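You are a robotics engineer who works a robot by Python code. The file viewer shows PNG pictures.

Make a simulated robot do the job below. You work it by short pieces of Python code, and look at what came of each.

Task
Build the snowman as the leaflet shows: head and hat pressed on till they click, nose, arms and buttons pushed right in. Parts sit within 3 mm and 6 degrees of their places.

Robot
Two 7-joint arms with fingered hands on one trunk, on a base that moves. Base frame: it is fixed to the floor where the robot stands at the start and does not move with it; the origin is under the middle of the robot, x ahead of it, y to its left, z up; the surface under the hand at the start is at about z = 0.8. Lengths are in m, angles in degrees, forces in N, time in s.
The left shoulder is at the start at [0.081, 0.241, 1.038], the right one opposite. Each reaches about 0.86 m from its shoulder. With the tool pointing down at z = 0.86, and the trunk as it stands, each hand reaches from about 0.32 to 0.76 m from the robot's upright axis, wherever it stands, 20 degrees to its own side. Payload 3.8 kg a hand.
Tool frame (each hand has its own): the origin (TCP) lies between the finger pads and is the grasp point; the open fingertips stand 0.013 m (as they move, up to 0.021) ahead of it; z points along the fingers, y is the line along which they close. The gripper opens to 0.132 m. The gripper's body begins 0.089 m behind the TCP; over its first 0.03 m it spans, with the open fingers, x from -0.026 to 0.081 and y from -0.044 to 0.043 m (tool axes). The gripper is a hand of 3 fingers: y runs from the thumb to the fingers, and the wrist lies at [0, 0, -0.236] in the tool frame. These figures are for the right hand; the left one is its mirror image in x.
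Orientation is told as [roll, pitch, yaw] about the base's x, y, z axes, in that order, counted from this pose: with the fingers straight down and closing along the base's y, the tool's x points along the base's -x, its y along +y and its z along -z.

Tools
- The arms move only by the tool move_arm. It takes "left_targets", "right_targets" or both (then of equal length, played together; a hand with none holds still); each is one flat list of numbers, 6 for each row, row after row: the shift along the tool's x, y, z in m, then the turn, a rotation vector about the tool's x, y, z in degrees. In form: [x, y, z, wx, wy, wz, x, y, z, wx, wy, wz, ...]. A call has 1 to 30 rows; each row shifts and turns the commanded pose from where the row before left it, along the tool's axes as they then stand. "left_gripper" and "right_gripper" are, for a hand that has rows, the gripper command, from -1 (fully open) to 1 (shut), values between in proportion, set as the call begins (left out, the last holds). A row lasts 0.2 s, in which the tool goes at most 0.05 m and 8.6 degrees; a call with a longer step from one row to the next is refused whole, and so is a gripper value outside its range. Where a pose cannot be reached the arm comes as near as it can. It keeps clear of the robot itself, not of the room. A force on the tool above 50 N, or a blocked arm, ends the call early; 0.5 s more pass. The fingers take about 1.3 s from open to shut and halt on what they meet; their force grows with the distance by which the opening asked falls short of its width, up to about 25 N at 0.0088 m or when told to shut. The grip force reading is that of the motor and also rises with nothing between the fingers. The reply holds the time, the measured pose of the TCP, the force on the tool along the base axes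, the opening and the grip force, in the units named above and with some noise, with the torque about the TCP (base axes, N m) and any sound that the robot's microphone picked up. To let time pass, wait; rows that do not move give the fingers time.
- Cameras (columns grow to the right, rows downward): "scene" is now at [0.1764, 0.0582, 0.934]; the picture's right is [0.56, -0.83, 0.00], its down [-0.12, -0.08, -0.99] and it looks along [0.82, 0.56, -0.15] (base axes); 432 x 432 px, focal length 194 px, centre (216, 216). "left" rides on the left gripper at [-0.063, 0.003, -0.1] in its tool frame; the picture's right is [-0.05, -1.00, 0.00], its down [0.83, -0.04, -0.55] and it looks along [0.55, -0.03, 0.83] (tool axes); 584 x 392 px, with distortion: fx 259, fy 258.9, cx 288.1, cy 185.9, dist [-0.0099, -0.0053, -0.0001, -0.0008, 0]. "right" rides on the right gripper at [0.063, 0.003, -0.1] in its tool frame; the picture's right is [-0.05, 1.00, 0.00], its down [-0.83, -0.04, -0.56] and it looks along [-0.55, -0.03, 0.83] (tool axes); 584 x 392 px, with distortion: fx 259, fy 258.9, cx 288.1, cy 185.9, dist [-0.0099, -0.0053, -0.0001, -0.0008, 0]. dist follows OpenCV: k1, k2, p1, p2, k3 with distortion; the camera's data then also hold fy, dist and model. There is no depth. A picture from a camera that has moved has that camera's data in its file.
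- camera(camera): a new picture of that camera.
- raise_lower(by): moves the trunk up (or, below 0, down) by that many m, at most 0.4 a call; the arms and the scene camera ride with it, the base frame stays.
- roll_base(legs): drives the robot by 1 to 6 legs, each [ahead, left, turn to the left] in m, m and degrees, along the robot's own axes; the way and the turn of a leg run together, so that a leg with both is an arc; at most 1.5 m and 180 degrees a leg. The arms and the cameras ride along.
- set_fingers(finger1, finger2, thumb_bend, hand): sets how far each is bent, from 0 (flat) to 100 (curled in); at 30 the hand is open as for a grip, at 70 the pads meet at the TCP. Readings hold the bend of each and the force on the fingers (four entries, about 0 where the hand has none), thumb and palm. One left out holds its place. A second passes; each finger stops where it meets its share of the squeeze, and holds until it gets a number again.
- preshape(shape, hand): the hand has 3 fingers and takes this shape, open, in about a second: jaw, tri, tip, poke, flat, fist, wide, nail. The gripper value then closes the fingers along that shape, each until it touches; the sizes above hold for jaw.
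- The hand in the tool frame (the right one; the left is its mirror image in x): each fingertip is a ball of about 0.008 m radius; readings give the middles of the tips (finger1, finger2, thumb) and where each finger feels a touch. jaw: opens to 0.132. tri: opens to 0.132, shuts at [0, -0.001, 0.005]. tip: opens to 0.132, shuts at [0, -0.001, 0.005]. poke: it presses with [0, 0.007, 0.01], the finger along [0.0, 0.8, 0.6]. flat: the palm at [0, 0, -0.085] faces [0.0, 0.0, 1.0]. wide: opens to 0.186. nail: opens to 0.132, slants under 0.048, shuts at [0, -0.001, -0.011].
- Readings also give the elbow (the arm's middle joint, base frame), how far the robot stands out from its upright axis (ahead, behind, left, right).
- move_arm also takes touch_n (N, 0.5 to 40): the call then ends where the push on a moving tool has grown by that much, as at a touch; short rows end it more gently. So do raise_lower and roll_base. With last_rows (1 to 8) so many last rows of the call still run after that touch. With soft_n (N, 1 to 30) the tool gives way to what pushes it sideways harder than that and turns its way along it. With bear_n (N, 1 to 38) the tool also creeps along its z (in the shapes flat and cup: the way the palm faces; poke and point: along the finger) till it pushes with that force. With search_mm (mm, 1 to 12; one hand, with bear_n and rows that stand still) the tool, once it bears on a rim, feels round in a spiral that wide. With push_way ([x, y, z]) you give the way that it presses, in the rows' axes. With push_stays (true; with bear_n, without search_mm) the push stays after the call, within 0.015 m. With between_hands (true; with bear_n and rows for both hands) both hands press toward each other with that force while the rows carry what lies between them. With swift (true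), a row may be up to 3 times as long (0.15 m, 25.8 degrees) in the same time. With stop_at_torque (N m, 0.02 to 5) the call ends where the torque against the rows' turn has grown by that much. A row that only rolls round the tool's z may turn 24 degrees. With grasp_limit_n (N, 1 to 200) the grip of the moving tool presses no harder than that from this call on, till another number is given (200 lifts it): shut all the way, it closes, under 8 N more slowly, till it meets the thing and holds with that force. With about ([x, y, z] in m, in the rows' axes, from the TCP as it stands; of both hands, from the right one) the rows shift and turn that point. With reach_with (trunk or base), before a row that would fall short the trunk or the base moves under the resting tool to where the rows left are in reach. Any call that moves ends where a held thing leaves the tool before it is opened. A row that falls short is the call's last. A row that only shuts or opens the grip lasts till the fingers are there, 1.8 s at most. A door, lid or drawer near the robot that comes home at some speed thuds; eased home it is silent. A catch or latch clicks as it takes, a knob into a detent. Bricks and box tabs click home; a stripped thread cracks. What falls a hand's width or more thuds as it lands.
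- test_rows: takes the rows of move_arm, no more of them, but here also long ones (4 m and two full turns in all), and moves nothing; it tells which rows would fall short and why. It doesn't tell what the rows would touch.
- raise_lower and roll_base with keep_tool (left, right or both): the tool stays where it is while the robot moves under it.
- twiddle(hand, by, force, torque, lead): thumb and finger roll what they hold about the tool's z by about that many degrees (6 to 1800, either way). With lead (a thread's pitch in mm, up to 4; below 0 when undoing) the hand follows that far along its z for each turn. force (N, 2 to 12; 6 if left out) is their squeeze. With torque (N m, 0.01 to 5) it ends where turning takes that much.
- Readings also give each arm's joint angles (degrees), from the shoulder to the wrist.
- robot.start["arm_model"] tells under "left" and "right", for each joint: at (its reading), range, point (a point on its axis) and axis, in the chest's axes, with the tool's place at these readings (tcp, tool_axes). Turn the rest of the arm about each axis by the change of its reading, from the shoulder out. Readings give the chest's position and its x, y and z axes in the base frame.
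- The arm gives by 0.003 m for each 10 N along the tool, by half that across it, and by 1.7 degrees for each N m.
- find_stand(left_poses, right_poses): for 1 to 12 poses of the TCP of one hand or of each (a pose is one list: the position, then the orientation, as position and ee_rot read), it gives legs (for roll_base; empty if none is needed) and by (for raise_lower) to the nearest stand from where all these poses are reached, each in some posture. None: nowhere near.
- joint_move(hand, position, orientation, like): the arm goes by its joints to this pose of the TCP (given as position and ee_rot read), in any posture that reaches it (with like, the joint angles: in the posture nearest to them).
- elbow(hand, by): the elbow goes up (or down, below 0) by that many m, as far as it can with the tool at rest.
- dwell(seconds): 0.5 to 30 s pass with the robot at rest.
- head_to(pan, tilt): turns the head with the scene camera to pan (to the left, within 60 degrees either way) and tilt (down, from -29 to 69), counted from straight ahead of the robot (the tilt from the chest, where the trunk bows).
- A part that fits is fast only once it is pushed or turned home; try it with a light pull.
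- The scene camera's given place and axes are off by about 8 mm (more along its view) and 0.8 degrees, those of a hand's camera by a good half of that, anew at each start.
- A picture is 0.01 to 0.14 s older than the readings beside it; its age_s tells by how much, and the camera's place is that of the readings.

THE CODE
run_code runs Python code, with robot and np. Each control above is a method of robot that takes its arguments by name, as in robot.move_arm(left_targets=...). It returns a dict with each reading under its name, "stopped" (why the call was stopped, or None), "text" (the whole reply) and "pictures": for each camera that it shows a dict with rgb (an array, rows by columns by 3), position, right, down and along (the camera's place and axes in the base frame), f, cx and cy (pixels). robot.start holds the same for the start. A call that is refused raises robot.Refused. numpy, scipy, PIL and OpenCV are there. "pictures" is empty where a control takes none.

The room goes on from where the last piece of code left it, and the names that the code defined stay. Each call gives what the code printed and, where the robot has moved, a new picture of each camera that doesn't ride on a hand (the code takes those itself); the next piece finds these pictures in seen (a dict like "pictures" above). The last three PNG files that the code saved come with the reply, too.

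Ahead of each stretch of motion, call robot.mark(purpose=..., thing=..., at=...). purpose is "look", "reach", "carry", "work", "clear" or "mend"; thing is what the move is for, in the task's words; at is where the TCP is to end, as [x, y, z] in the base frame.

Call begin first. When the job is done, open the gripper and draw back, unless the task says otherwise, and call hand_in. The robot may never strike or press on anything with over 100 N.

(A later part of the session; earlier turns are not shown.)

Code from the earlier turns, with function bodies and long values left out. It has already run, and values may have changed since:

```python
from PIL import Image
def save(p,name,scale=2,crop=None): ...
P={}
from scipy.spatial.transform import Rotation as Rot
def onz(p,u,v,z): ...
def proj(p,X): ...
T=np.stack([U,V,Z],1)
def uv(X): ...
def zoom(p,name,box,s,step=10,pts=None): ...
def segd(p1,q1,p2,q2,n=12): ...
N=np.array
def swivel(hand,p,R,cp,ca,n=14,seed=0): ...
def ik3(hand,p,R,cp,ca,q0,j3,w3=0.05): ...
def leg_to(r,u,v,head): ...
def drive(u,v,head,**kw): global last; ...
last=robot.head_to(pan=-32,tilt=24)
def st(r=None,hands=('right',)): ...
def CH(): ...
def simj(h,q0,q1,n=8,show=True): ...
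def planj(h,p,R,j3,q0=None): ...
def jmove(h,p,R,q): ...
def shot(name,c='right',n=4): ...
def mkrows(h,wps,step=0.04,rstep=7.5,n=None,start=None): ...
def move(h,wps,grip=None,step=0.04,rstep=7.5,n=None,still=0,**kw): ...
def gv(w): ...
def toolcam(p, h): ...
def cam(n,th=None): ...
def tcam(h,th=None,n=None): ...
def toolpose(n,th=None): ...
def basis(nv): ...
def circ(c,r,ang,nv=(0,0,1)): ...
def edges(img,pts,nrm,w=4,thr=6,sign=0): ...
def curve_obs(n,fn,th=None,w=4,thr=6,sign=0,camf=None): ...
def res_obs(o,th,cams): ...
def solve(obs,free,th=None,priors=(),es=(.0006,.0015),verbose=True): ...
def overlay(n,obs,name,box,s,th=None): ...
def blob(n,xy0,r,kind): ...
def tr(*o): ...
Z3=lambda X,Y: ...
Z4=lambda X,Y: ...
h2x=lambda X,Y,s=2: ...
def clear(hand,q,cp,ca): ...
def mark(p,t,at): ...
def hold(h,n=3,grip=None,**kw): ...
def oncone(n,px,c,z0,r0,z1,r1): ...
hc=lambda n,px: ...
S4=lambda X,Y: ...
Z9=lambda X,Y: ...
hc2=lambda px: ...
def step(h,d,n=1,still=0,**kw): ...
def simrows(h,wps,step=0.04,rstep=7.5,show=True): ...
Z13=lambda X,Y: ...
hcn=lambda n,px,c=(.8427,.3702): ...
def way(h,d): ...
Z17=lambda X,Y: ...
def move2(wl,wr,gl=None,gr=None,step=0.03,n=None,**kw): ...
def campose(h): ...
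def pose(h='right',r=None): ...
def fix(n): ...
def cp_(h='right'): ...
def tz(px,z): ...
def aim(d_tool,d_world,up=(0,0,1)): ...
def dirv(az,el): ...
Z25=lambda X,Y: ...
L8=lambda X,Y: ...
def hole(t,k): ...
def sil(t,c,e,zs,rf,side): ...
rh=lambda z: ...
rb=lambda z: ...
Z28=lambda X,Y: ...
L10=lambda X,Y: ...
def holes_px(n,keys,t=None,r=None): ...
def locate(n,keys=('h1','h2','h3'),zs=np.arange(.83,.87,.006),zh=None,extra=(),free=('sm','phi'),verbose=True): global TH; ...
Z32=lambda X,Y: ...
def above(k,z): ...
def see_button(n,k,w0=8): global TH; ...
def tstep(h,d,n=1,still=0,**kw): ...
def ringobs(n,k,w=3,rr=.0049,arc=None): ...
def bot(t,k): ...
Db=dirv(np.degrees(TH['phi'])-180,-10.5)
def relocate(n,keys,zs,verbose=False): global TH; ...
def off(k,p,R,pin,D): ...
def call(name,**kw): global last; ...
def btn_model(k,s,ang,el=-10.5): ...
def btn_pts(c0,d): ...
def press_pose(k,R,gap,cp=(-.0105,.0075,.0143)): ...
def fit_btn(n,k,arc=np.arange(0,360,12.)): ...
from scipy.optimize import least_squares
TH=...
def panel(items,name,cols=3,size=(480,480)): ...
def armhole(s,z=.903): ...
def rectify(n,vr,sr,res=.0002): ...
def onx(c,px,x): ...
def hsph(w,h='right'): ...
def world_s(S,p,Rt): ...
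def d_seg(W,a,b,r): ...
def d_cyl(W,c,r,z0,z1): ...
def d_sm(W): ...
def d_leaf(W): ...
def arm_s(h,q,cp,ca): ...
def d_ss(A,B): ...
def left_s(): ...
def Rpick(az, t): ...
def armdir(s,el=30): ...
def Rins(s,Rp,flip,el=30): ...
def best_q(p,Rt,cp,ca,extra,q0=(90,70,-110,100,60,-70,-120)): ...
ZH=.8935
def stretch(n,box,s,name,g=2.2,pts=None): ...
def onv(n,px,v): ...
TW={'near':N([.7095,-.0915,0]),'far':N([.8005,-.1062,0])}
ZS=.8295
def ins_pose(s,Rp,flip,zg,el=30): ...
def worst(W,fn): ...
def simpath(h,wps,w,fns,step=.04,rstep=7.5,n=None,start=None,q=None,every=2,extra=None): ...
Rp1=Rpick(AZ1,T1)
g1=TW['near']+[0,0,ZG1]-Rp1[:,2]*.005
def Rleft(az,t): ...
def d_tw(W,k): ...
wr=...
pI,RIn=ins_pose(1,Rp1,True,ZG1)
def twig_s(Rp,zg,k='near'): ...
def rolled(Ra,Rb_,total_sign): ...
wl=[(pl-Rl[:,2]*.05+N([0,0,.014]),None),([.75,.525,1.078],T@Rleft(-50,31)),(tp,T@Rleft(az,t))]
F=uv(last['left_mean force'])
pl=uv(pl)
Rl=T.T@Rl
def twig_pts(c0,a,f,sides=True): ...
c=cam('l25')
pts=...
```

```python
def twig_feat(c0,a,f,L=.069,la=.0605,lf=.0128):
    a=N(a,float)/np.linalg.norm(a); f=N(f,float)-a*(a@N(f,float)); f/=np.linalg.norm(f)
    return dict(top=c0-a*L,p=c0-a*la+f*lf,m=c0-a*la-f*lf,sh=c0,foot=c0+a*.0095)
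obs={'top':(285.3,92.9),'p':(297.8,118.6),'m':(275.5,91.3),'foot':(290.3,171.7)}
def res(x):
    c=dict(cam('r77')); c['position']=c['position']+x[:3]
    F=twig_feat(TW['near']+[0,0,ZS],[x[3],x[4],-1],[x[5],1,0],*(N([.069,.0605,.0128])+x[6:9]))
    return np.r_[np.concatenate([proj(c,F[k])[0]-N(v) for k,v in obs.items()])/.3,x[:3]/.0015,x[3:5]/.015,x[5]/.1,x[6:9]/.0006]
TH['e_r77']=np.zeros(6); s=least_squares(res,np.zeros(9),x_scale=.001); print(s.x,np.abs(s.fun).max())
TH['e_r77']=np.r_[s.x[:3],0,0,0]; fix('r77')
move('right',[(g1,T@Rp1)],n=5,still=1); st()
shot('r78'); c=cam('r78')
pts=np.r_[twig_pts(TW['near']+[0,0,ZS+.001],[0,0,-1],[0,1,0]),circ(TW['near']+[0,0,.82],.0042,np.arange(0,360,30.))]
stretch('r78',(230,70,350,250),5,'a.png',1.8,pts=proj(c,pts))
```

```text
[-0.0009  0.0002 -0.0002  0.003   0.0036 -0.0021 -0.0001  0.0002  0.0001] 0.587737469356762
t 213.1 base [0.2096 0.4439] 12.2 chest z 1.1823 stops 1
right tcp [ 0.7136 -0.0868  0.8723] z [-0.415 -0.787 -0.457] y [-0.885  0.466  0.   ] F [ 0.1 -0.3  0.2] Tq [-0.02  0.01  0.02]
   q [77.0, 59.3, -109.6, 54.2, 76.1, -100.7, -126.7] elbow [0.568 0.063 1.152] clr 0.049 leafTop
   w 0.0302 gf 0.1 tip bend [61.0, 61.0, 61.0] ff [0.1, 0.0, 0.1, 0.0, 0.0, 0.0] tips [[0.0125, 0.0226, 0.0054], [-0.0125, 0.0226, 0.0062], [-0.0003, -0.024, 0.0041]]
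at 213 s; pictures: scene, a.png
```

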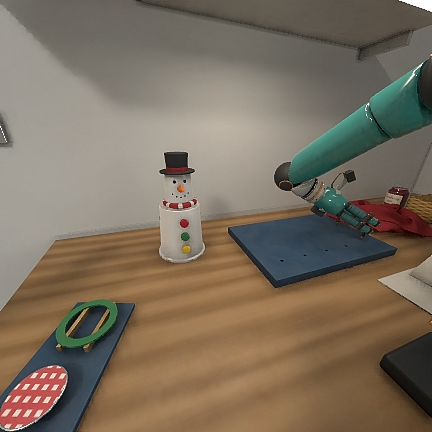

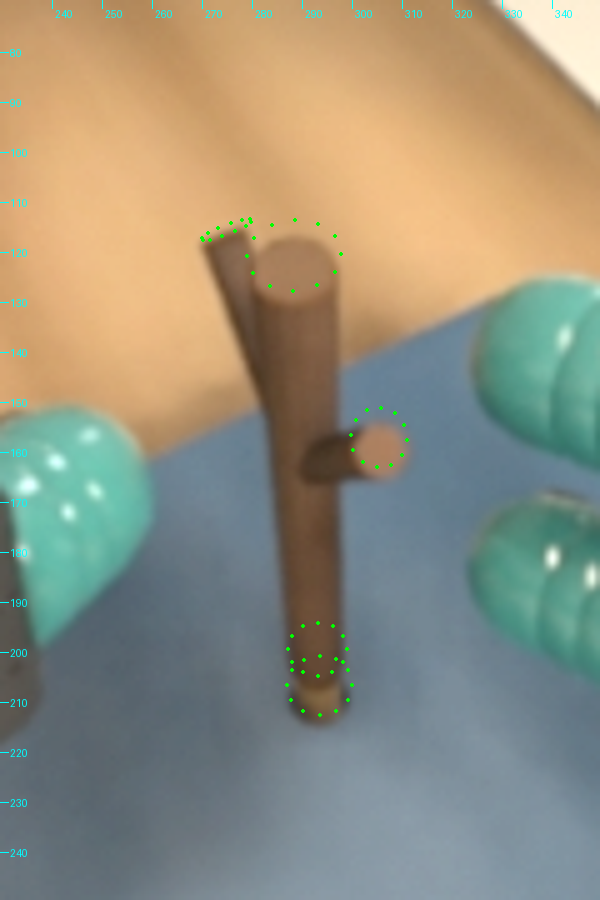

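```python
GEO=(.0689,.0607,.0129)
def fit_pad(n,k,obs,roll=0):
    TH['e_'+n]=np.zeros(6)
    def res(x):
        c=dict(cam(n)); c['position']=c['position']+x[:3]
        F=twig_feat(TW[k]+[0,0,ZS],[x[3],x[4],-1],[x[5]+roll,1,0],*GEO)
        return np.r_[np.concatenate([proj(c,F[k_])[0]-N(v) for k_,v in obs.items()])/.3,x[:3]/.002,x[3:5]/.012,x[5]/.1]
    s=least_squares(res,np.zeros(6),x_scale=.001); print(s.x,np.abs(s.fun).max())
    TH['e_'+n]=np.r_[s.x[:3],0,0,0]; fix(n); p,R=toolpose(n); x=s.x
    a=N([x[3],x[4],-1]); a/=np.linalg.norm(a)
    c0=R.T@(TW[k]+[0,0,ZS]-p); at=R.T@a; ft=R.T@N([x[5]+roll,1,0]); s0=-c0[0]/at[0]
    print('shoulder in tool',c0,'dir',at,'fork',ft,'stick at x=0:',c0+at*s0,'dist',s0); return c0,at,ft
c0,at,ft=fit_pad('r78','near',{'top':(288.3,123.3),'p':(305.5,159.7),'m':(274.3,116.8),'foot':(293.2,208.8)})
```

```text
[-0.001  -0.0015 -0.0005  0.0025 -0.0001  0.0004] 0.8217968135142447
shoulder in tool [-0.0349  0.0001  0.0231] dir [-0.8897 -0.0019  0.4564] fork [-0.4047  0.4656 -0.787 ] stick at x=0: [0.     0.0001 0.0052] dist -0.039256585565138266
at 213 s; pictures: none, as the robot has not moved
```

```python
hold('right',1,grip=1,grasp_limit_n=10); hold('right',2); st()
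shot('r79'); stretch('r79',(230,70,350,250),5,'a.png',1.8,pts=proj(tcam('right'),twig_pts(c0,at,ft)))
```

```text
[ move_arm ] left_mean force : [ 0.17 -0.14  0.  ]
   [ move_arm ] right_mean force : [0.08 0.16 0.02]
   [ move_arm ] right_touch : [[0.0093, 0.0033, 0.003], [-0.009, 0.0017, 0.0085], [0.0008, -0.0023, 0.0067]]
   [ move_arm ] left_mean force : [-0.07  0.09 -0.15]
   [ move_arm ] right_mean force : [0.21 0.07 0.03]
   [ move_arm ] right_touch : [[0.0099, 0.002, 0.0034], [-0.0086, 0.0013, 0.0086], [0.0014, -0.0029, 0.0057]]
t 215.4 base [0.2096 0.4439] 12.2 chest z 1.1823 stops 1
right tcp [ 0.715  -0.0862  0.8717] z [-0.411 -0.787 -0.46 ] y [-0.886  0.463  0.001] F [0.4 0.8 0. ] Tq [ 0.04 -0.03  0.  ]
   q [77.1, 59.3, -109.6, 54.3, 76.2, -100.7, -126.6] elbow [0.567 0.064 1.152] clr 0.049 leafTop
   w 0.0011 gf 9.9 tip bend [70.0, 71.0, 69.0] ff [4.8, 4.3, 0.0, 0.0, 7.9, 0.1] tips [[0.0116, 0.0094, 0.0057], [-0.0123, 0.0047, 0.0038], [-0.0008, -0.0097, 0.0044]]
at 215 s; pictures: scene, a.png
```

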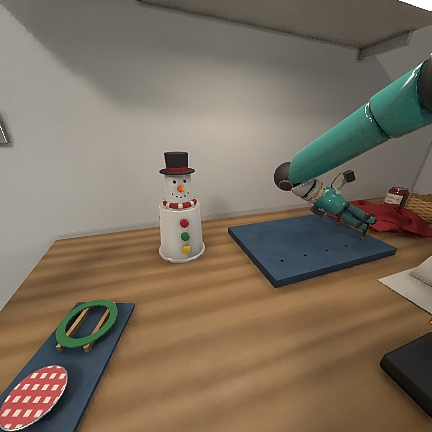

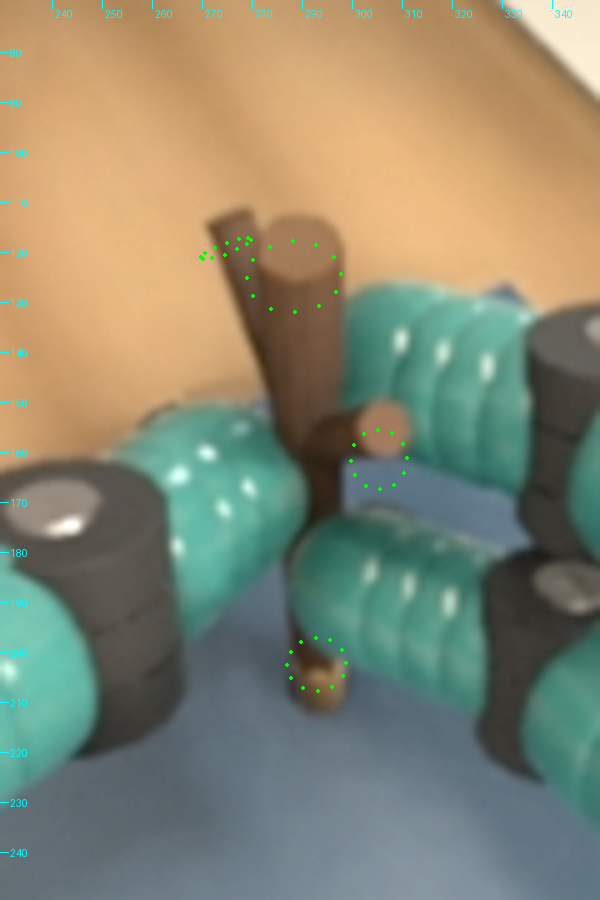

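```python
mark('carry','first twig arm',pI)
step('right',[0,0,.010],n=2,still=1); st()
shot('r80')
im=Image.new('RGB',(1200,900))
for i,n in enumerate(['r79','r80']):
    stretch(n,(230,70,350,250),5,'t.png',1.8,pts=proj(tcam('right'),twig_pts(c0,at,ft))); im.paste(Image.open('t.png'),(600*i,0))
im.save('a.png')
```

```text
[ move_arm ] right_touch : [[0.0113, 0.0028, 0.0024], [-0.0085, 0.0022, 0.009], [0.0017, -0.0028, 0.006]]
t 216.2 base [0.2096 0.4439] 12.2 chest z 1.1823 stops 1
right tcp [ 0.7126 -0.086   0.8819] z [-0.411 -0.786 -0.462] y [-0.886  0.463 -0.001] F [0.8 1.1 0.1] Tq [ 0.01 -0.02  0.02]
   q [78.1, 60.6, -109.5, 56.3, 76.0, -101.6, -126.3] elbow [0.569 0.06  1.161] clr 0.052 leafTop
   w 0.0011 gf 10.2 tip bend [70.0, 71.0, 69.0] ff [5.0, 3.7, 0.0, 0.1, 8.1, 0.0] tips [[0.0116, 0.0094, 0.0057], [-0.0123, 0.0047, 0.0038], [-0.0008, -0.0097, 0.0044]]
at 216 s; pictures: scene, t.png, a.png
```

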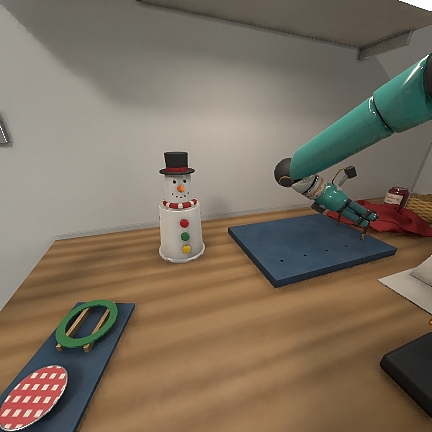

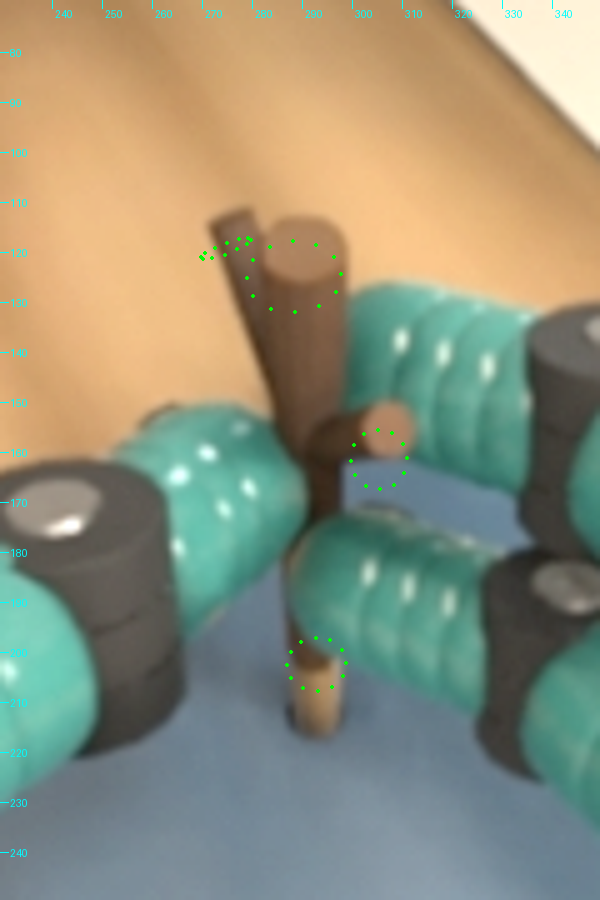

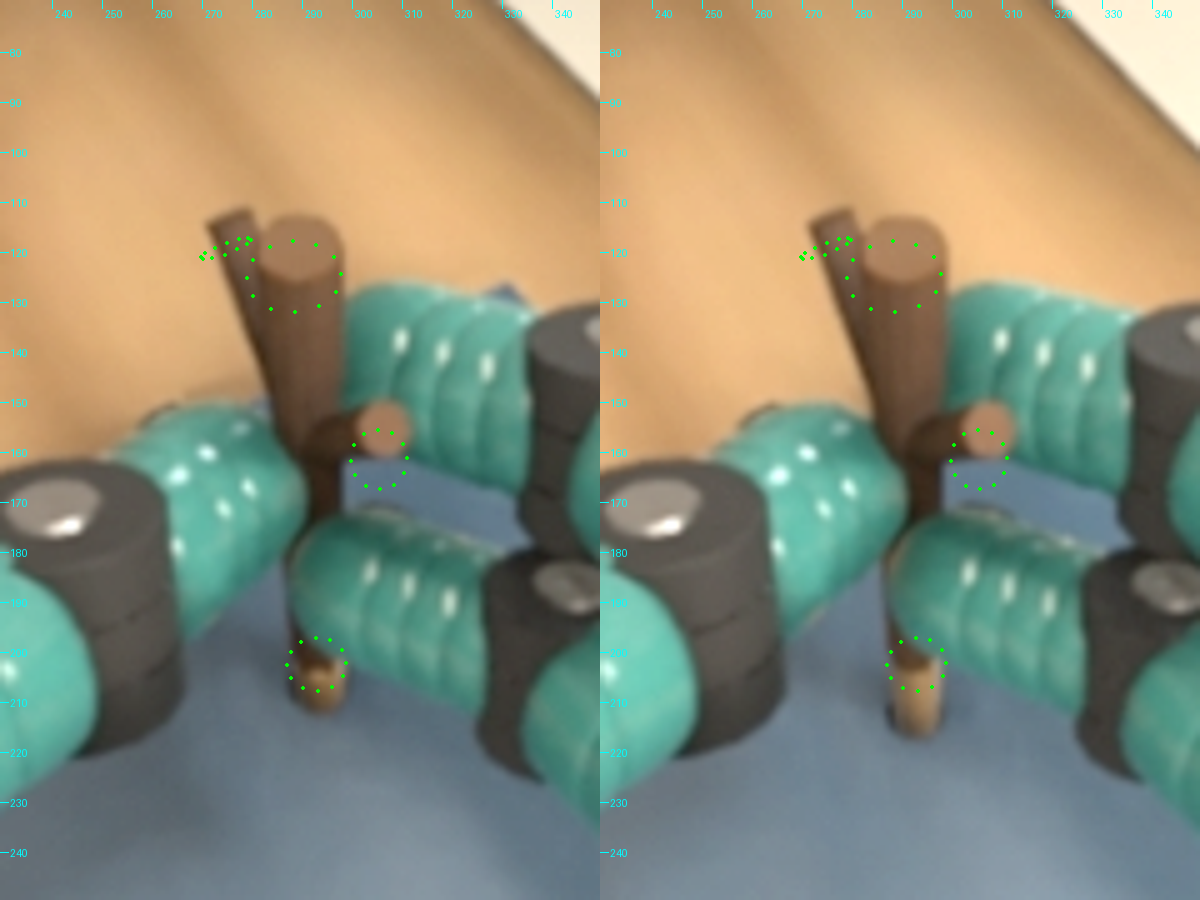

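```python
step('right',[0,0,.014],n=3,still=2); st()
shot('r81'); shot('l26','left'); shot('s21','scene')
im=Image.new('RGB',(1200,900))
for i,n in enumerate(['r80','r81']):
    stretch(n,(230,70,350,250),5,'t.png',1.8); im.paste(Image.open('t.png'),(600*i,0))
im.save('a.png')
stretch('s21',(335,190,395,250),12,'b.png',2); stretch('l26',(380,25,440,85),12,'c.png',2)
```

```text
[ move_arm ] left_mean force : [ 0.35 -0.05  0.12]
   [ move_arm ] right_mean force : [-0.07 -0.    0.06]
   [ move_arm ] right_touch : [[0.0099, 0.0028, 0.0028], [-0.0072, 0.0034, 0.0117], [0.0015, -0.0038, 0.006]]
t 217.3 base [0.2096 0.4439] 12.2 chest z 1.1823 stops 1
right tcp [ 0.7151 -0.0857  0.8954] z [-0.416 -0.784 -0.46 ] y [-0.884  0.468  0.002] F [ 0.1  0.1 -1. ] Tq [ 0.   -0.02 -0.02]
   q [79.4, 62.0, -109.3, 58.0, 75.7, -102.8, -126.6] elbow [0.564 0.06  1.17 ] clr 0.056 leafTop
   w 0.0011 gf 9.6 tip bend [70.0, 71.0, 69.0] ff [4.9, 3.3, 0.1, 0.0, 7.9, 0.0] tips [[0.0124, 0.0083, 0.0048], [-0.0119, 0.0064, 0.0045], [-0.0008, -0.0097, 0.0044]]
at 217 s; pictures: scene, a.png, b.png, c.png
```

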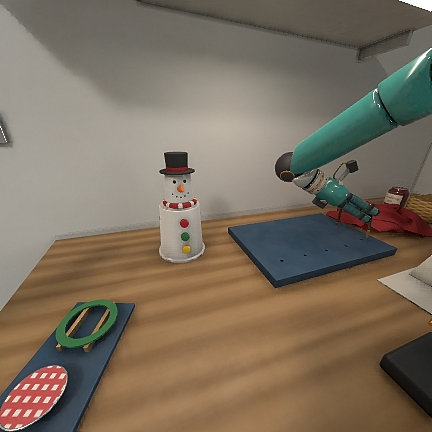

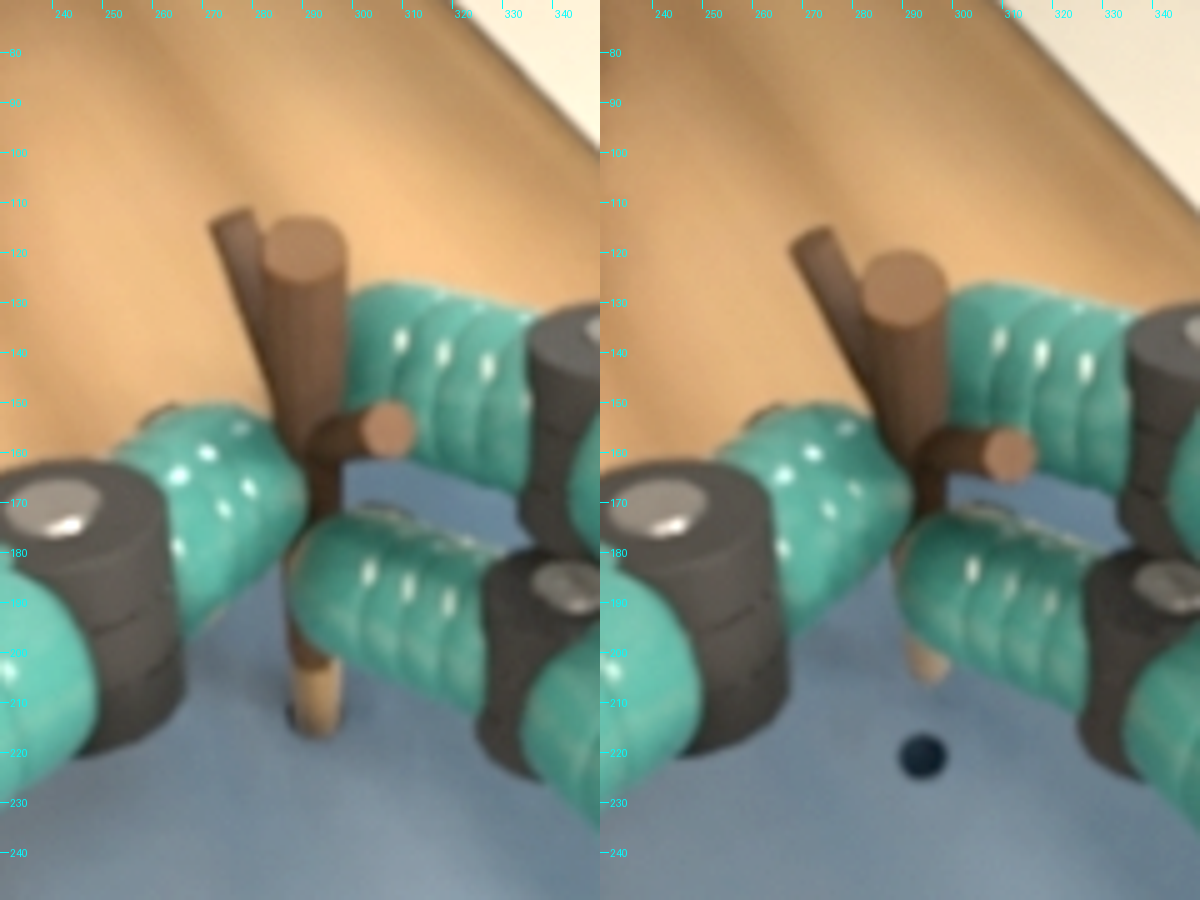

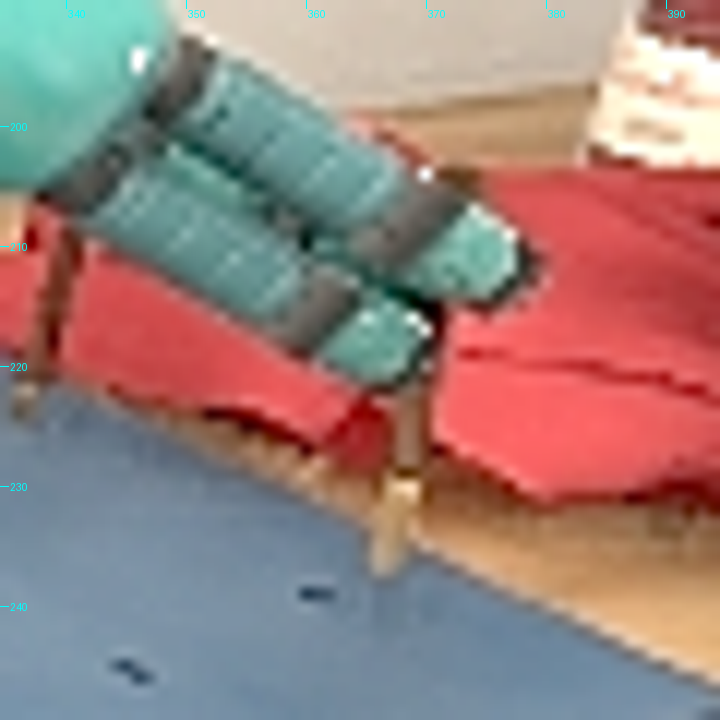

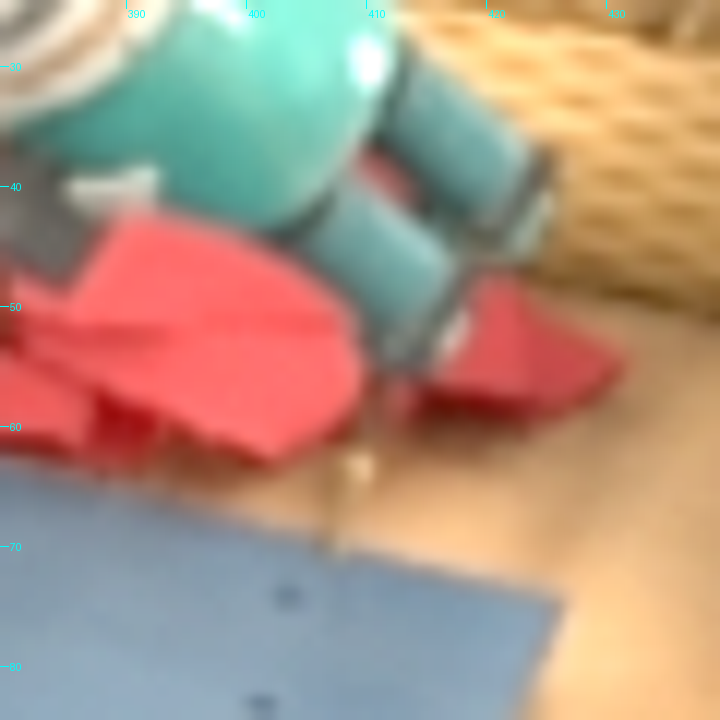

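```python
import time
def fit_hand(obs,x0=None,extra=None,Lp=.02,verbose=True):
    c=tcam('right')
    def model(x):
        t=x[3]; a=N([-np.cos(t),x[4],np.sin(t)]); a/=np.linalg.norm(a)
        w=np.cross(a,[0,1,0.]); w/=np.linalg.norm(w); y=np.cross(w,a)
        f=w*np.cos(x[5])+y*np.sin(x[5]); c0=N([0,x[1],x[2]])+a*x[0]
        F=twig_feat(c0,a,f,*GEO); F['tip']=c0+a*x[6]; F['a']=a; F['f']=f; return F
    x0=N([.039,0,.0065,.55,0,.55,Lp]) if x0 is None else x0
    def res(x):
        F=model(x); r=[(proj(c,F[k])[0]-N(v))/.35 for k,v in obs.items()]
        r+=[[(x[0]-x0[0])/.001,(x[2]-x0[2])/.001,(x[6]-Lp)/.002]]
        if extra: r+=[extra(F)]
        return np.concatenate(r)
    s=least_squares(res,x0,x_scale=.001); F=model(s.x)
    if verbose: print('x',s.x[:3],'t %.1f yaw %.1f roll %.1f'%tuple(np.degrees(s.x[3:6])),'pin',s.x[6],'res',np.abs(s.fun).max().round(2),'tip',F['tip'])
    return F,s.x
p,R=toolpose('r81'); cs=cam('s21')
print(proj(cs,TW['near']+[0,0,.82]))
F,x=fit_hand({'top':(290.4,127),'p':(311.5,160.3),'m':(271.8,117.5),'tip':(295.5,205.3)})
print(proj(cs,[p+R@F['sh'],p+R@F['tip']]))
call('dwell',seconds=2); shot('r82'); st()
im=Image.new('RGB',(1200,900))
for i,n in enumerate(['r81','r82']):
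    stretch(n,(250,100,330,220),7,'t.png',1.8,pts=proj(tcam('right'),np.r_[twig_pts(F['sh'],F['a'],F['f']),[F['tip']]])); im.paste(Image.open('t.png'),(600*i,0))
im.save('a.png')
```

```text
[[361.253  238.9954]]
x [0.0379 0.0011 0.0067] t 33.5 yaw 0.4 roll 35.9 pin 0.022521898019276766 res 2.23 tip [-0.0503  0.0015  0.0401]
[[367.6651 227.7447]
 [365.9759 235.3425]]
   [ dwell ] left_mean force : [ 0.01 -0.13  0.13]
   [ dwell ] right_mean force : [ 0.   -0.19 -0.21]
   [ dwell ] right_touch : [[0.009, 0.0034, 0.0033], [-0.0073, 0.004, 0.0139], [0.0018, -0.0022, 0.0052]]
t 219.3 base [0.2096 0.4439] 12.2 chest z 1.1823 stops 1
right tcp [ 0.715  -0.0857  0.8951] z [-0.416 -0.784 -0.46 ] y [-0.884  0.468  0.002] F [-0.4 -0.5 -0.5] Tq [-0.01 -0.02  0.01]
   q [79.4, 62.0, -109.3, 57.9, 75.7, -102.8, -126.6] elbow [0.564 0.06  1.17 ] clr 0.056 leafTop
   w 0.0006 gf 10.5 tip bend [70.0, 71.0, 69.0] ff [5.7, 2.9, 0.1, 0.0, 8.4, 0.0] tips [[0.0124, 0.0083, 0.0048], [-0.012, 0.0058, 0.0057], [0.0001, -0.0074, 0.0035]]
at 219 s; pictures: scene, t.png, a.png
```

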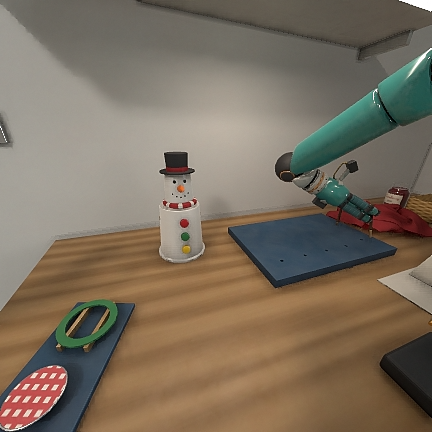

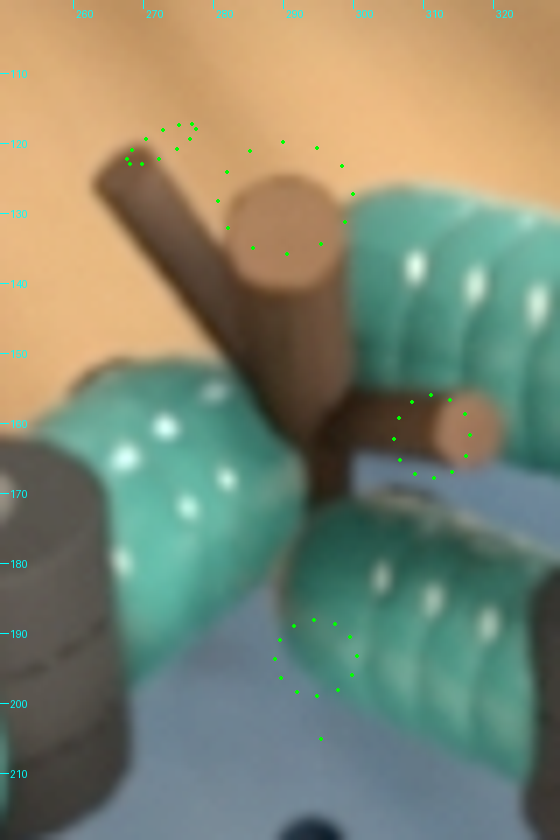

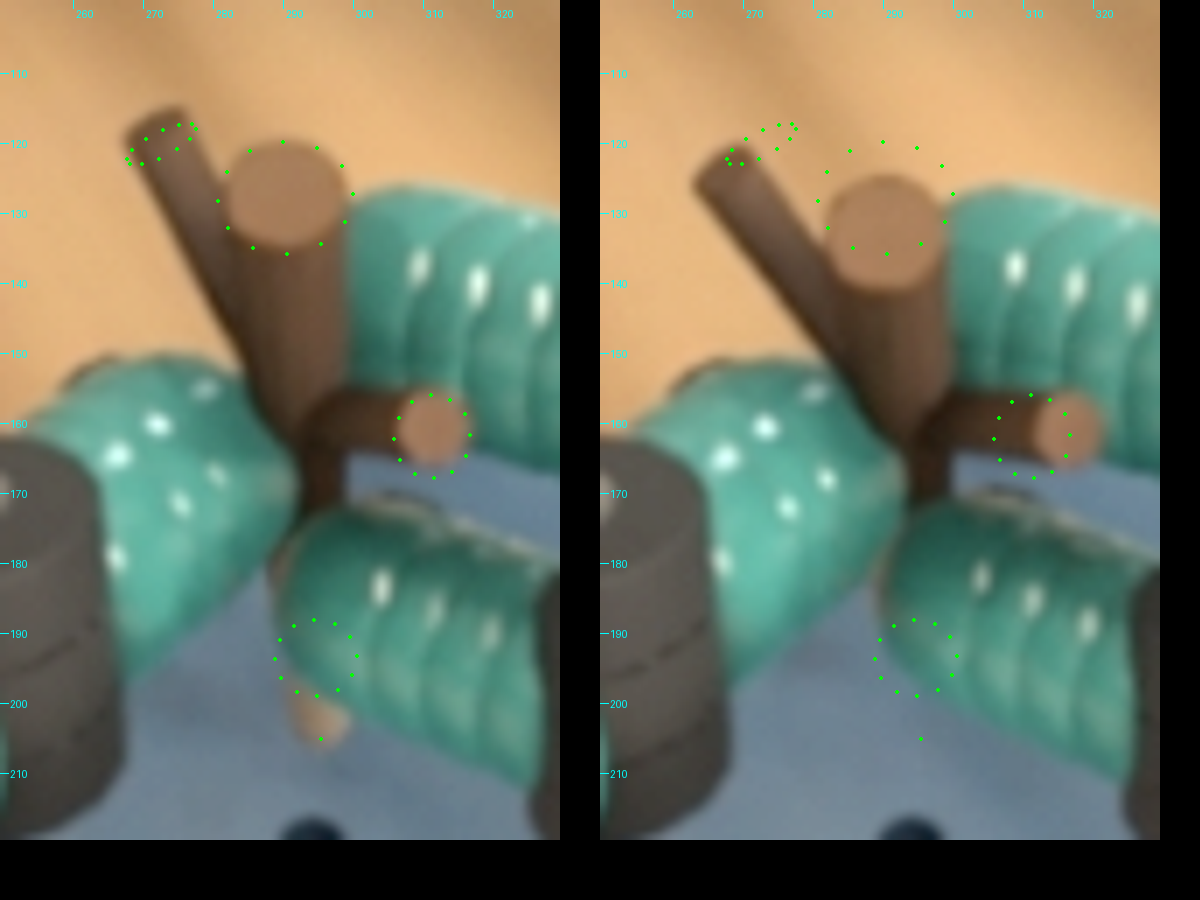

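```python
shot('r83'); shot('s22','scene'); shot('l27','left'); print(last['time'],P['r83'].get('time'))
F,x=fit_hand({'top':(290.3,132.5),'p':(316.3,160.5),'m':(267.0,123.5)},x0=N([.038,0,.007,.7,0,.85,.0225]),Lp=.0225)
p,R=toolpose('r83'); print('tip',p+R@F['tip'],'dir',R@F['a'])
W=[p+R@F['sh'],p+R@F['tip'],TW['near']+[0,0,.82]]
stretch('s22',(345,205,390,250),16,'b.png',2,pts=proj(cam('s22'),W)); stretch('l27',(388,40,433,85),16,'c.png',2,pts=proj(cam('l27'),W))
stretch('r83',(250,100,330,230),7,'a.png',1.8,pts=np.r_[proj(tcam('right'),np.r_[twig_pts(F['sh'],F['a'],F['f']),[F['tip']]]),proj(cam('r83'),W[2])])
```

```text
219.3 None
x [0.0372 0.001  0.0087] t 40.4 yaw 0.4 roll 48.0 pin 0.0225 res 1.72 tip [-0.0454  0.0014  0.0474]
tip [ 0.7014 -0.106   0.8331] dir [-0.1127 -0.198  -0.9738]
at 219 s; pictures: b.png, c.png, a.png
```

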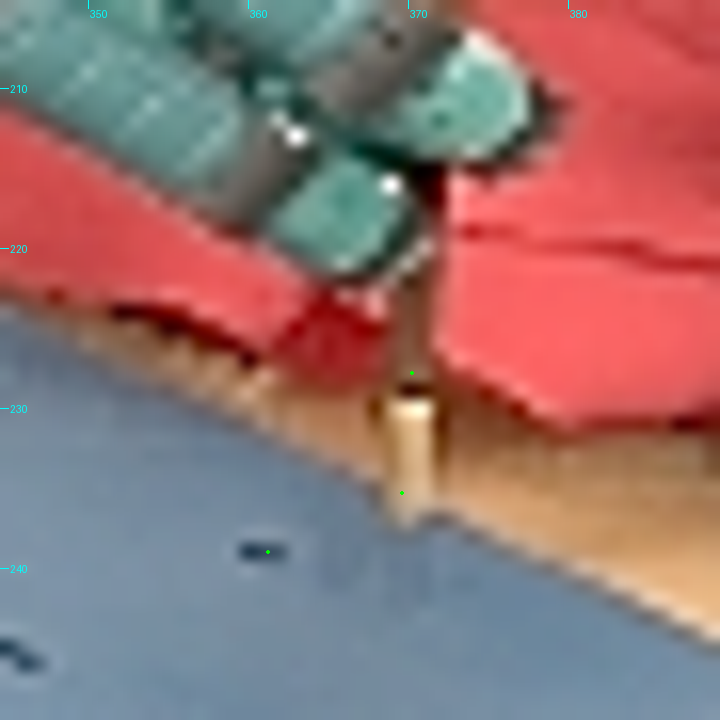

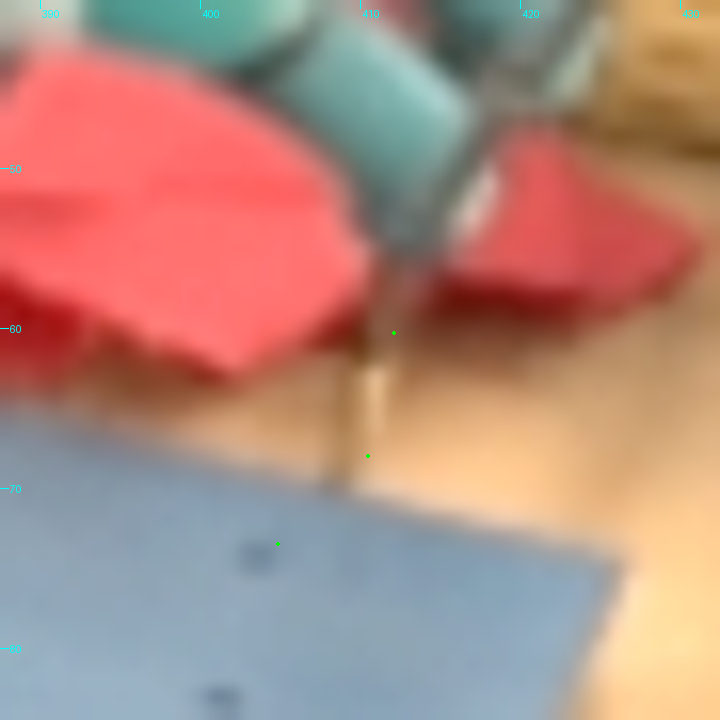

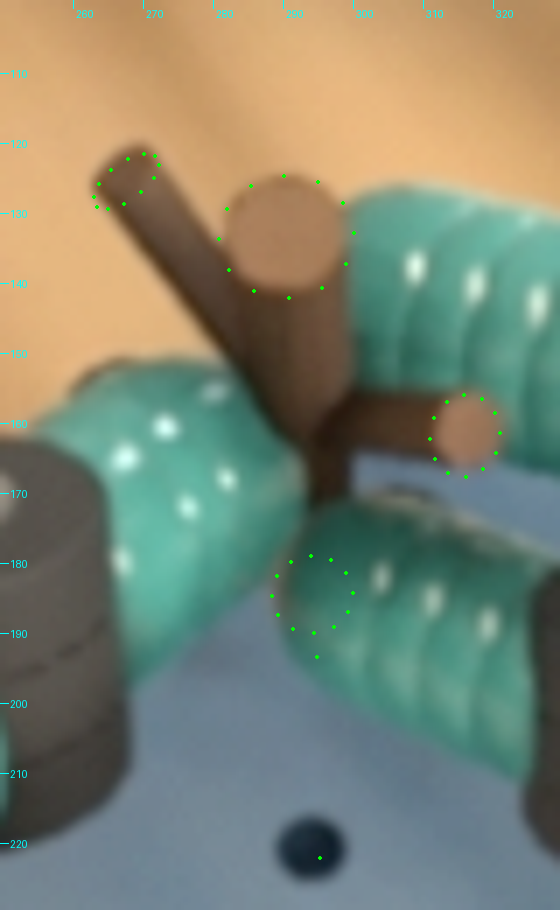

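```python
F,x=fit_hand({'top':(290.3,132.5),'p':(316.3,160.5),'m':(267.6,125.0)},x0=N([.0395,0,.007,.7,0,.85,.0225]),Lp=.0225)
TH['e_r83']=np.zeros(6); hp=onz(cam('r83'),294,220.6,.82); print('hole seen',hp)
TH['e_r83'][:2]=(TW['near']-hp)[:2]; fix('r83'); p,R=toolpose('r83')
def upright(F,R,lead=0):
    a=Rot.from_rotvec([0,np.radians(lead),0]).as_matrix()@F['a']; aw=R@a; ax=np.cross(aw,[0,0,-1.]); return Rot.from_rotvec(ax/np.linalg.norm(ax)*np.arcsin(np.linalg.norm(ax))).as_matrix()@R, a
Rn,a=upright(F,R,1.5); tip=N([0,x[1],x[2]])+a*(.040+.0225)
pn=TW['near']+[0,0,.8255]-Rn@tip; print(a,F['a'],pn,Rn[:,2])
W=world_s(hsph(.002),pn,Rn); print(d_tw(W,'far'))
mark('mend','first twig arm',pn-[0,0,.015])
move('right',[(pn,T@Rn)],n=3,grasp_limit_n=4); st()
shot('r84'); shot('s23','scene'); shot('l28','left')
stretch('r84',(250,100,330,230),7,'a.png',1.8,pts=np.r_[proj(tcam('right'),np.r_[twig_pts(F['sh'],F['a'],F['f']),[F['tip']]]),proj(cam('r84'),TW['near']+[0,0,.82])])
stretch('s23',(340,205,385,250),16,'b.png',2); stretch('l28',(383,40,428,85),16,'c.png',2)
```

```text
x [0.0389 0.0013 0.0082] t 38.4 yaw 1.0 roll 48.2 pin 0.0225 res 1.22 tip [-0.0481  0.0024  0.0463]
hole seen [ 0.7097 -0.0929  0.82  ]
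[-0.7672  0.0172  0.6411] [-0.7838  0.0172  0.6208] [ 0.7136 -0.0865  0.8933] [-0.3488 -0.6837 -0.6411]
0.03366452612571468
   [ move_arm ] right_touch : [[0.009, 0.0033, 0.0029], [-0.0075, 0.0037, 0.0128], [0.0014, -0.0021, 0.0047]]
t 220.4 base [0.2096 0.4439] 12.2 chest z 1.1824 stops 1
right tcp [ 0.7143 -0.0861  0.894 ] z [-0.347 -0.684 -0.641] y [-0.885  0.466 -0.018] F [-0.1  0.3 -0.6] Tq [-0.02 -0.01  0.05]
   q [81.7, 70.6, -106.8, 66.8, 79.6, -95.4, -125.1] elbow [0.545 0.023 1.199] clr 0.06 leafTop
   w 0.0008 gf 3.9 tip bend [70.0, 71.0, 69.0] ff [3.2, 1.2, 0.0, 0.0, 4.2, 0.0] tips [[0.0124, 0.0083, 0.0048], [-0.0119, 0.0063, 0.0047], [0.0001, -0.0093, 0.0025]]
at 220 s; pictures: scene, a.png, b.png, c.png
```

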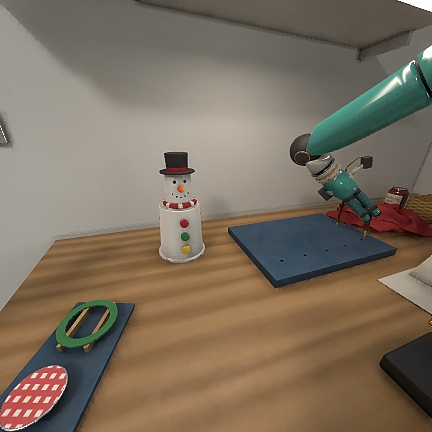

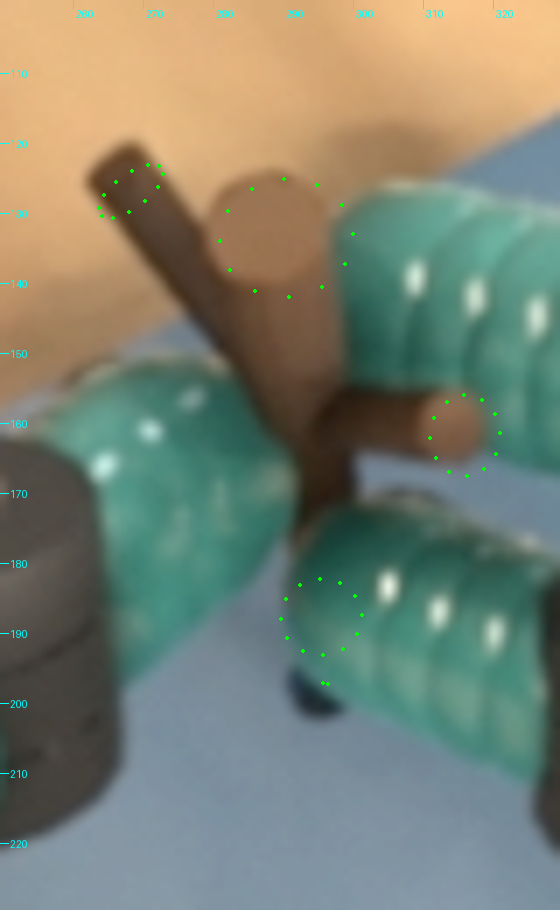

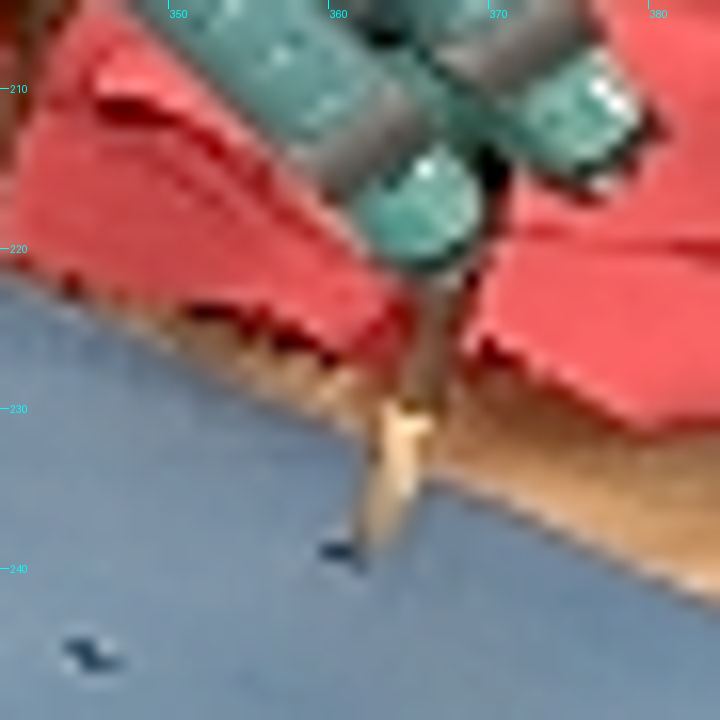

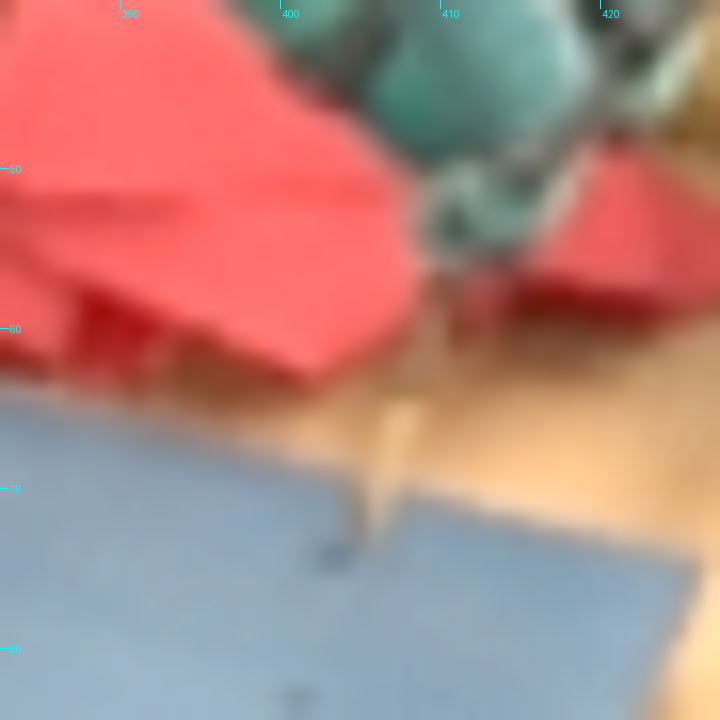

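```python
H0=TW['near']+[0,0,.82]
TH['e_r84']=np.zeros(6); hp=onz(cam('r84'),294.9,197.8,.82); print(hp); TH['e_r84'][:2]=(TW['near']-hp)[:2]; fix('r84'); p,R=toolpose('r84')
def rel(n,X,ref,refpx): c=cam(n); return proj(c,X)[0]-proj(c,ref)[0]+N(refpx)
def extra(F):
    t=p+R@F['tip']; s=p+R@F['sh']
    return np.r_[(rel('s23',t,H0,(361.1,238.9))-N((362.9,239.3)))/N([.35,.7]),(rel('s23',s,H0,(361.1,238.9))-N((365.3,230.0)))/N([.35,.7]),
                 (rel('l28',t,H0,(403.4,74.2))-N((405.6,73.5)))/N([.4,.8]),(rel('l28',s,H0,(403.4,74.2))-N((408.0,64.2)))/N([.4,.8])]
o={'top':(287.7,132.0),'p':(313.9,160.3),'m':(266.6,124.6)}
F,x=fit_hand(o,x0=N([.0395,0,.007,.7,0,.85,.0225]),Lp=.024); print(p+R@F['tip']-H0,R@F['a'],extra(F).round(1))
F,x=fit_hand(o,x0=N([.0395,0,.007,.7,0,.85,.0225]),Lp=.024,extra=extra); print(p+R@F['tip']-H0,R@F['a'],extra(F).round(1))
```

```text
[ 0.7103 -0.0914  0.82  ]
x [0.0389 0.0013 0.0083] t 37.9 yaw 2.8 roll 46.6 pin 0.024 res 1.27 tip [-0.0496  0.0044  0.0468]
[-0.0019  0.0032  0.0055] [-0.0103  0.0482 -0.9988] [-3.7 -2.4 -1.8 -0.6 -2.7 -0.9 -1.1 -0.2]
x [0.0386 0.0019 0.009 ] t 39.0 yaw 4.1 roll 46.7 pin 0.024927946727913732 res 2.0 tip [-0.0492  0.0064  0.0488]
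[-0.0045  0.0025  0.0044] [-0.0388  0.0408 -0.9984] [-0.9 -1.3  0.6 -0.1 -0.7 -0.2  0.7 -0.1]
at 220 s; pictures: none, as the robot has not moved
```

```python
Rn,a=upright(F,R,0)
pn=H0+[0,0,.003]-Rn@F['tip']
move('right',[(pn,T@Rn)],n=1,still=1); 
shot('r85'); shot('s24','scene'); shot('l29','left'); st()
stretch('r85',(250,100,330,230),7,'a.png',1.8,pts=np.r_[proj(tcam('right'),np.r_[twig_pts(F['sh'],F['a'],F['f']),[F['tip']]]),proj(cam('r85'),TW['near']+[0,0,.82])])
stretch('s24',(340,205,385,250),16,'b.png',2); stretch('l29',(383,40,428,85),16,'c.png',2)
```

```text
[ move_arm ] right_touch : [[0.009, 0.0027, 0.0031], [-0.0075, 0.004, 0.0141], [0.0024, -0.0026, 0.0047]]
t 221.0 base [0.2096 0.4439] 12.2 chest z 1.1824 stops 1
right tcp [ 0.7159 -0.0861  0.892 ] z [-0.321 -0.713 -0.624] y [-0.884  0.462 -0.073] F [0.2 0.1 0.9] Tq [-0.01 -0.02  0.01]
   q [81.7, 70.6, -107.2, 68.4, 77.5, -95.2, -121.2] elbow [0.545 0.023 1.199] clr 0.059 leafTop
   w 0.0003 gf 3.8 tip bend [70.0, 71.0, 69.0] ff [2.9, 1.0, 0.0, 0.0, 3.9, 0.0] tips [[0.0124, 0.0083, 0.0048], [-0.0119, 0.0063, 0.0047], [0.0, -0.009, 0.0038]]
at 221 s; pictures: scene, a.png, b.png, c.png
```

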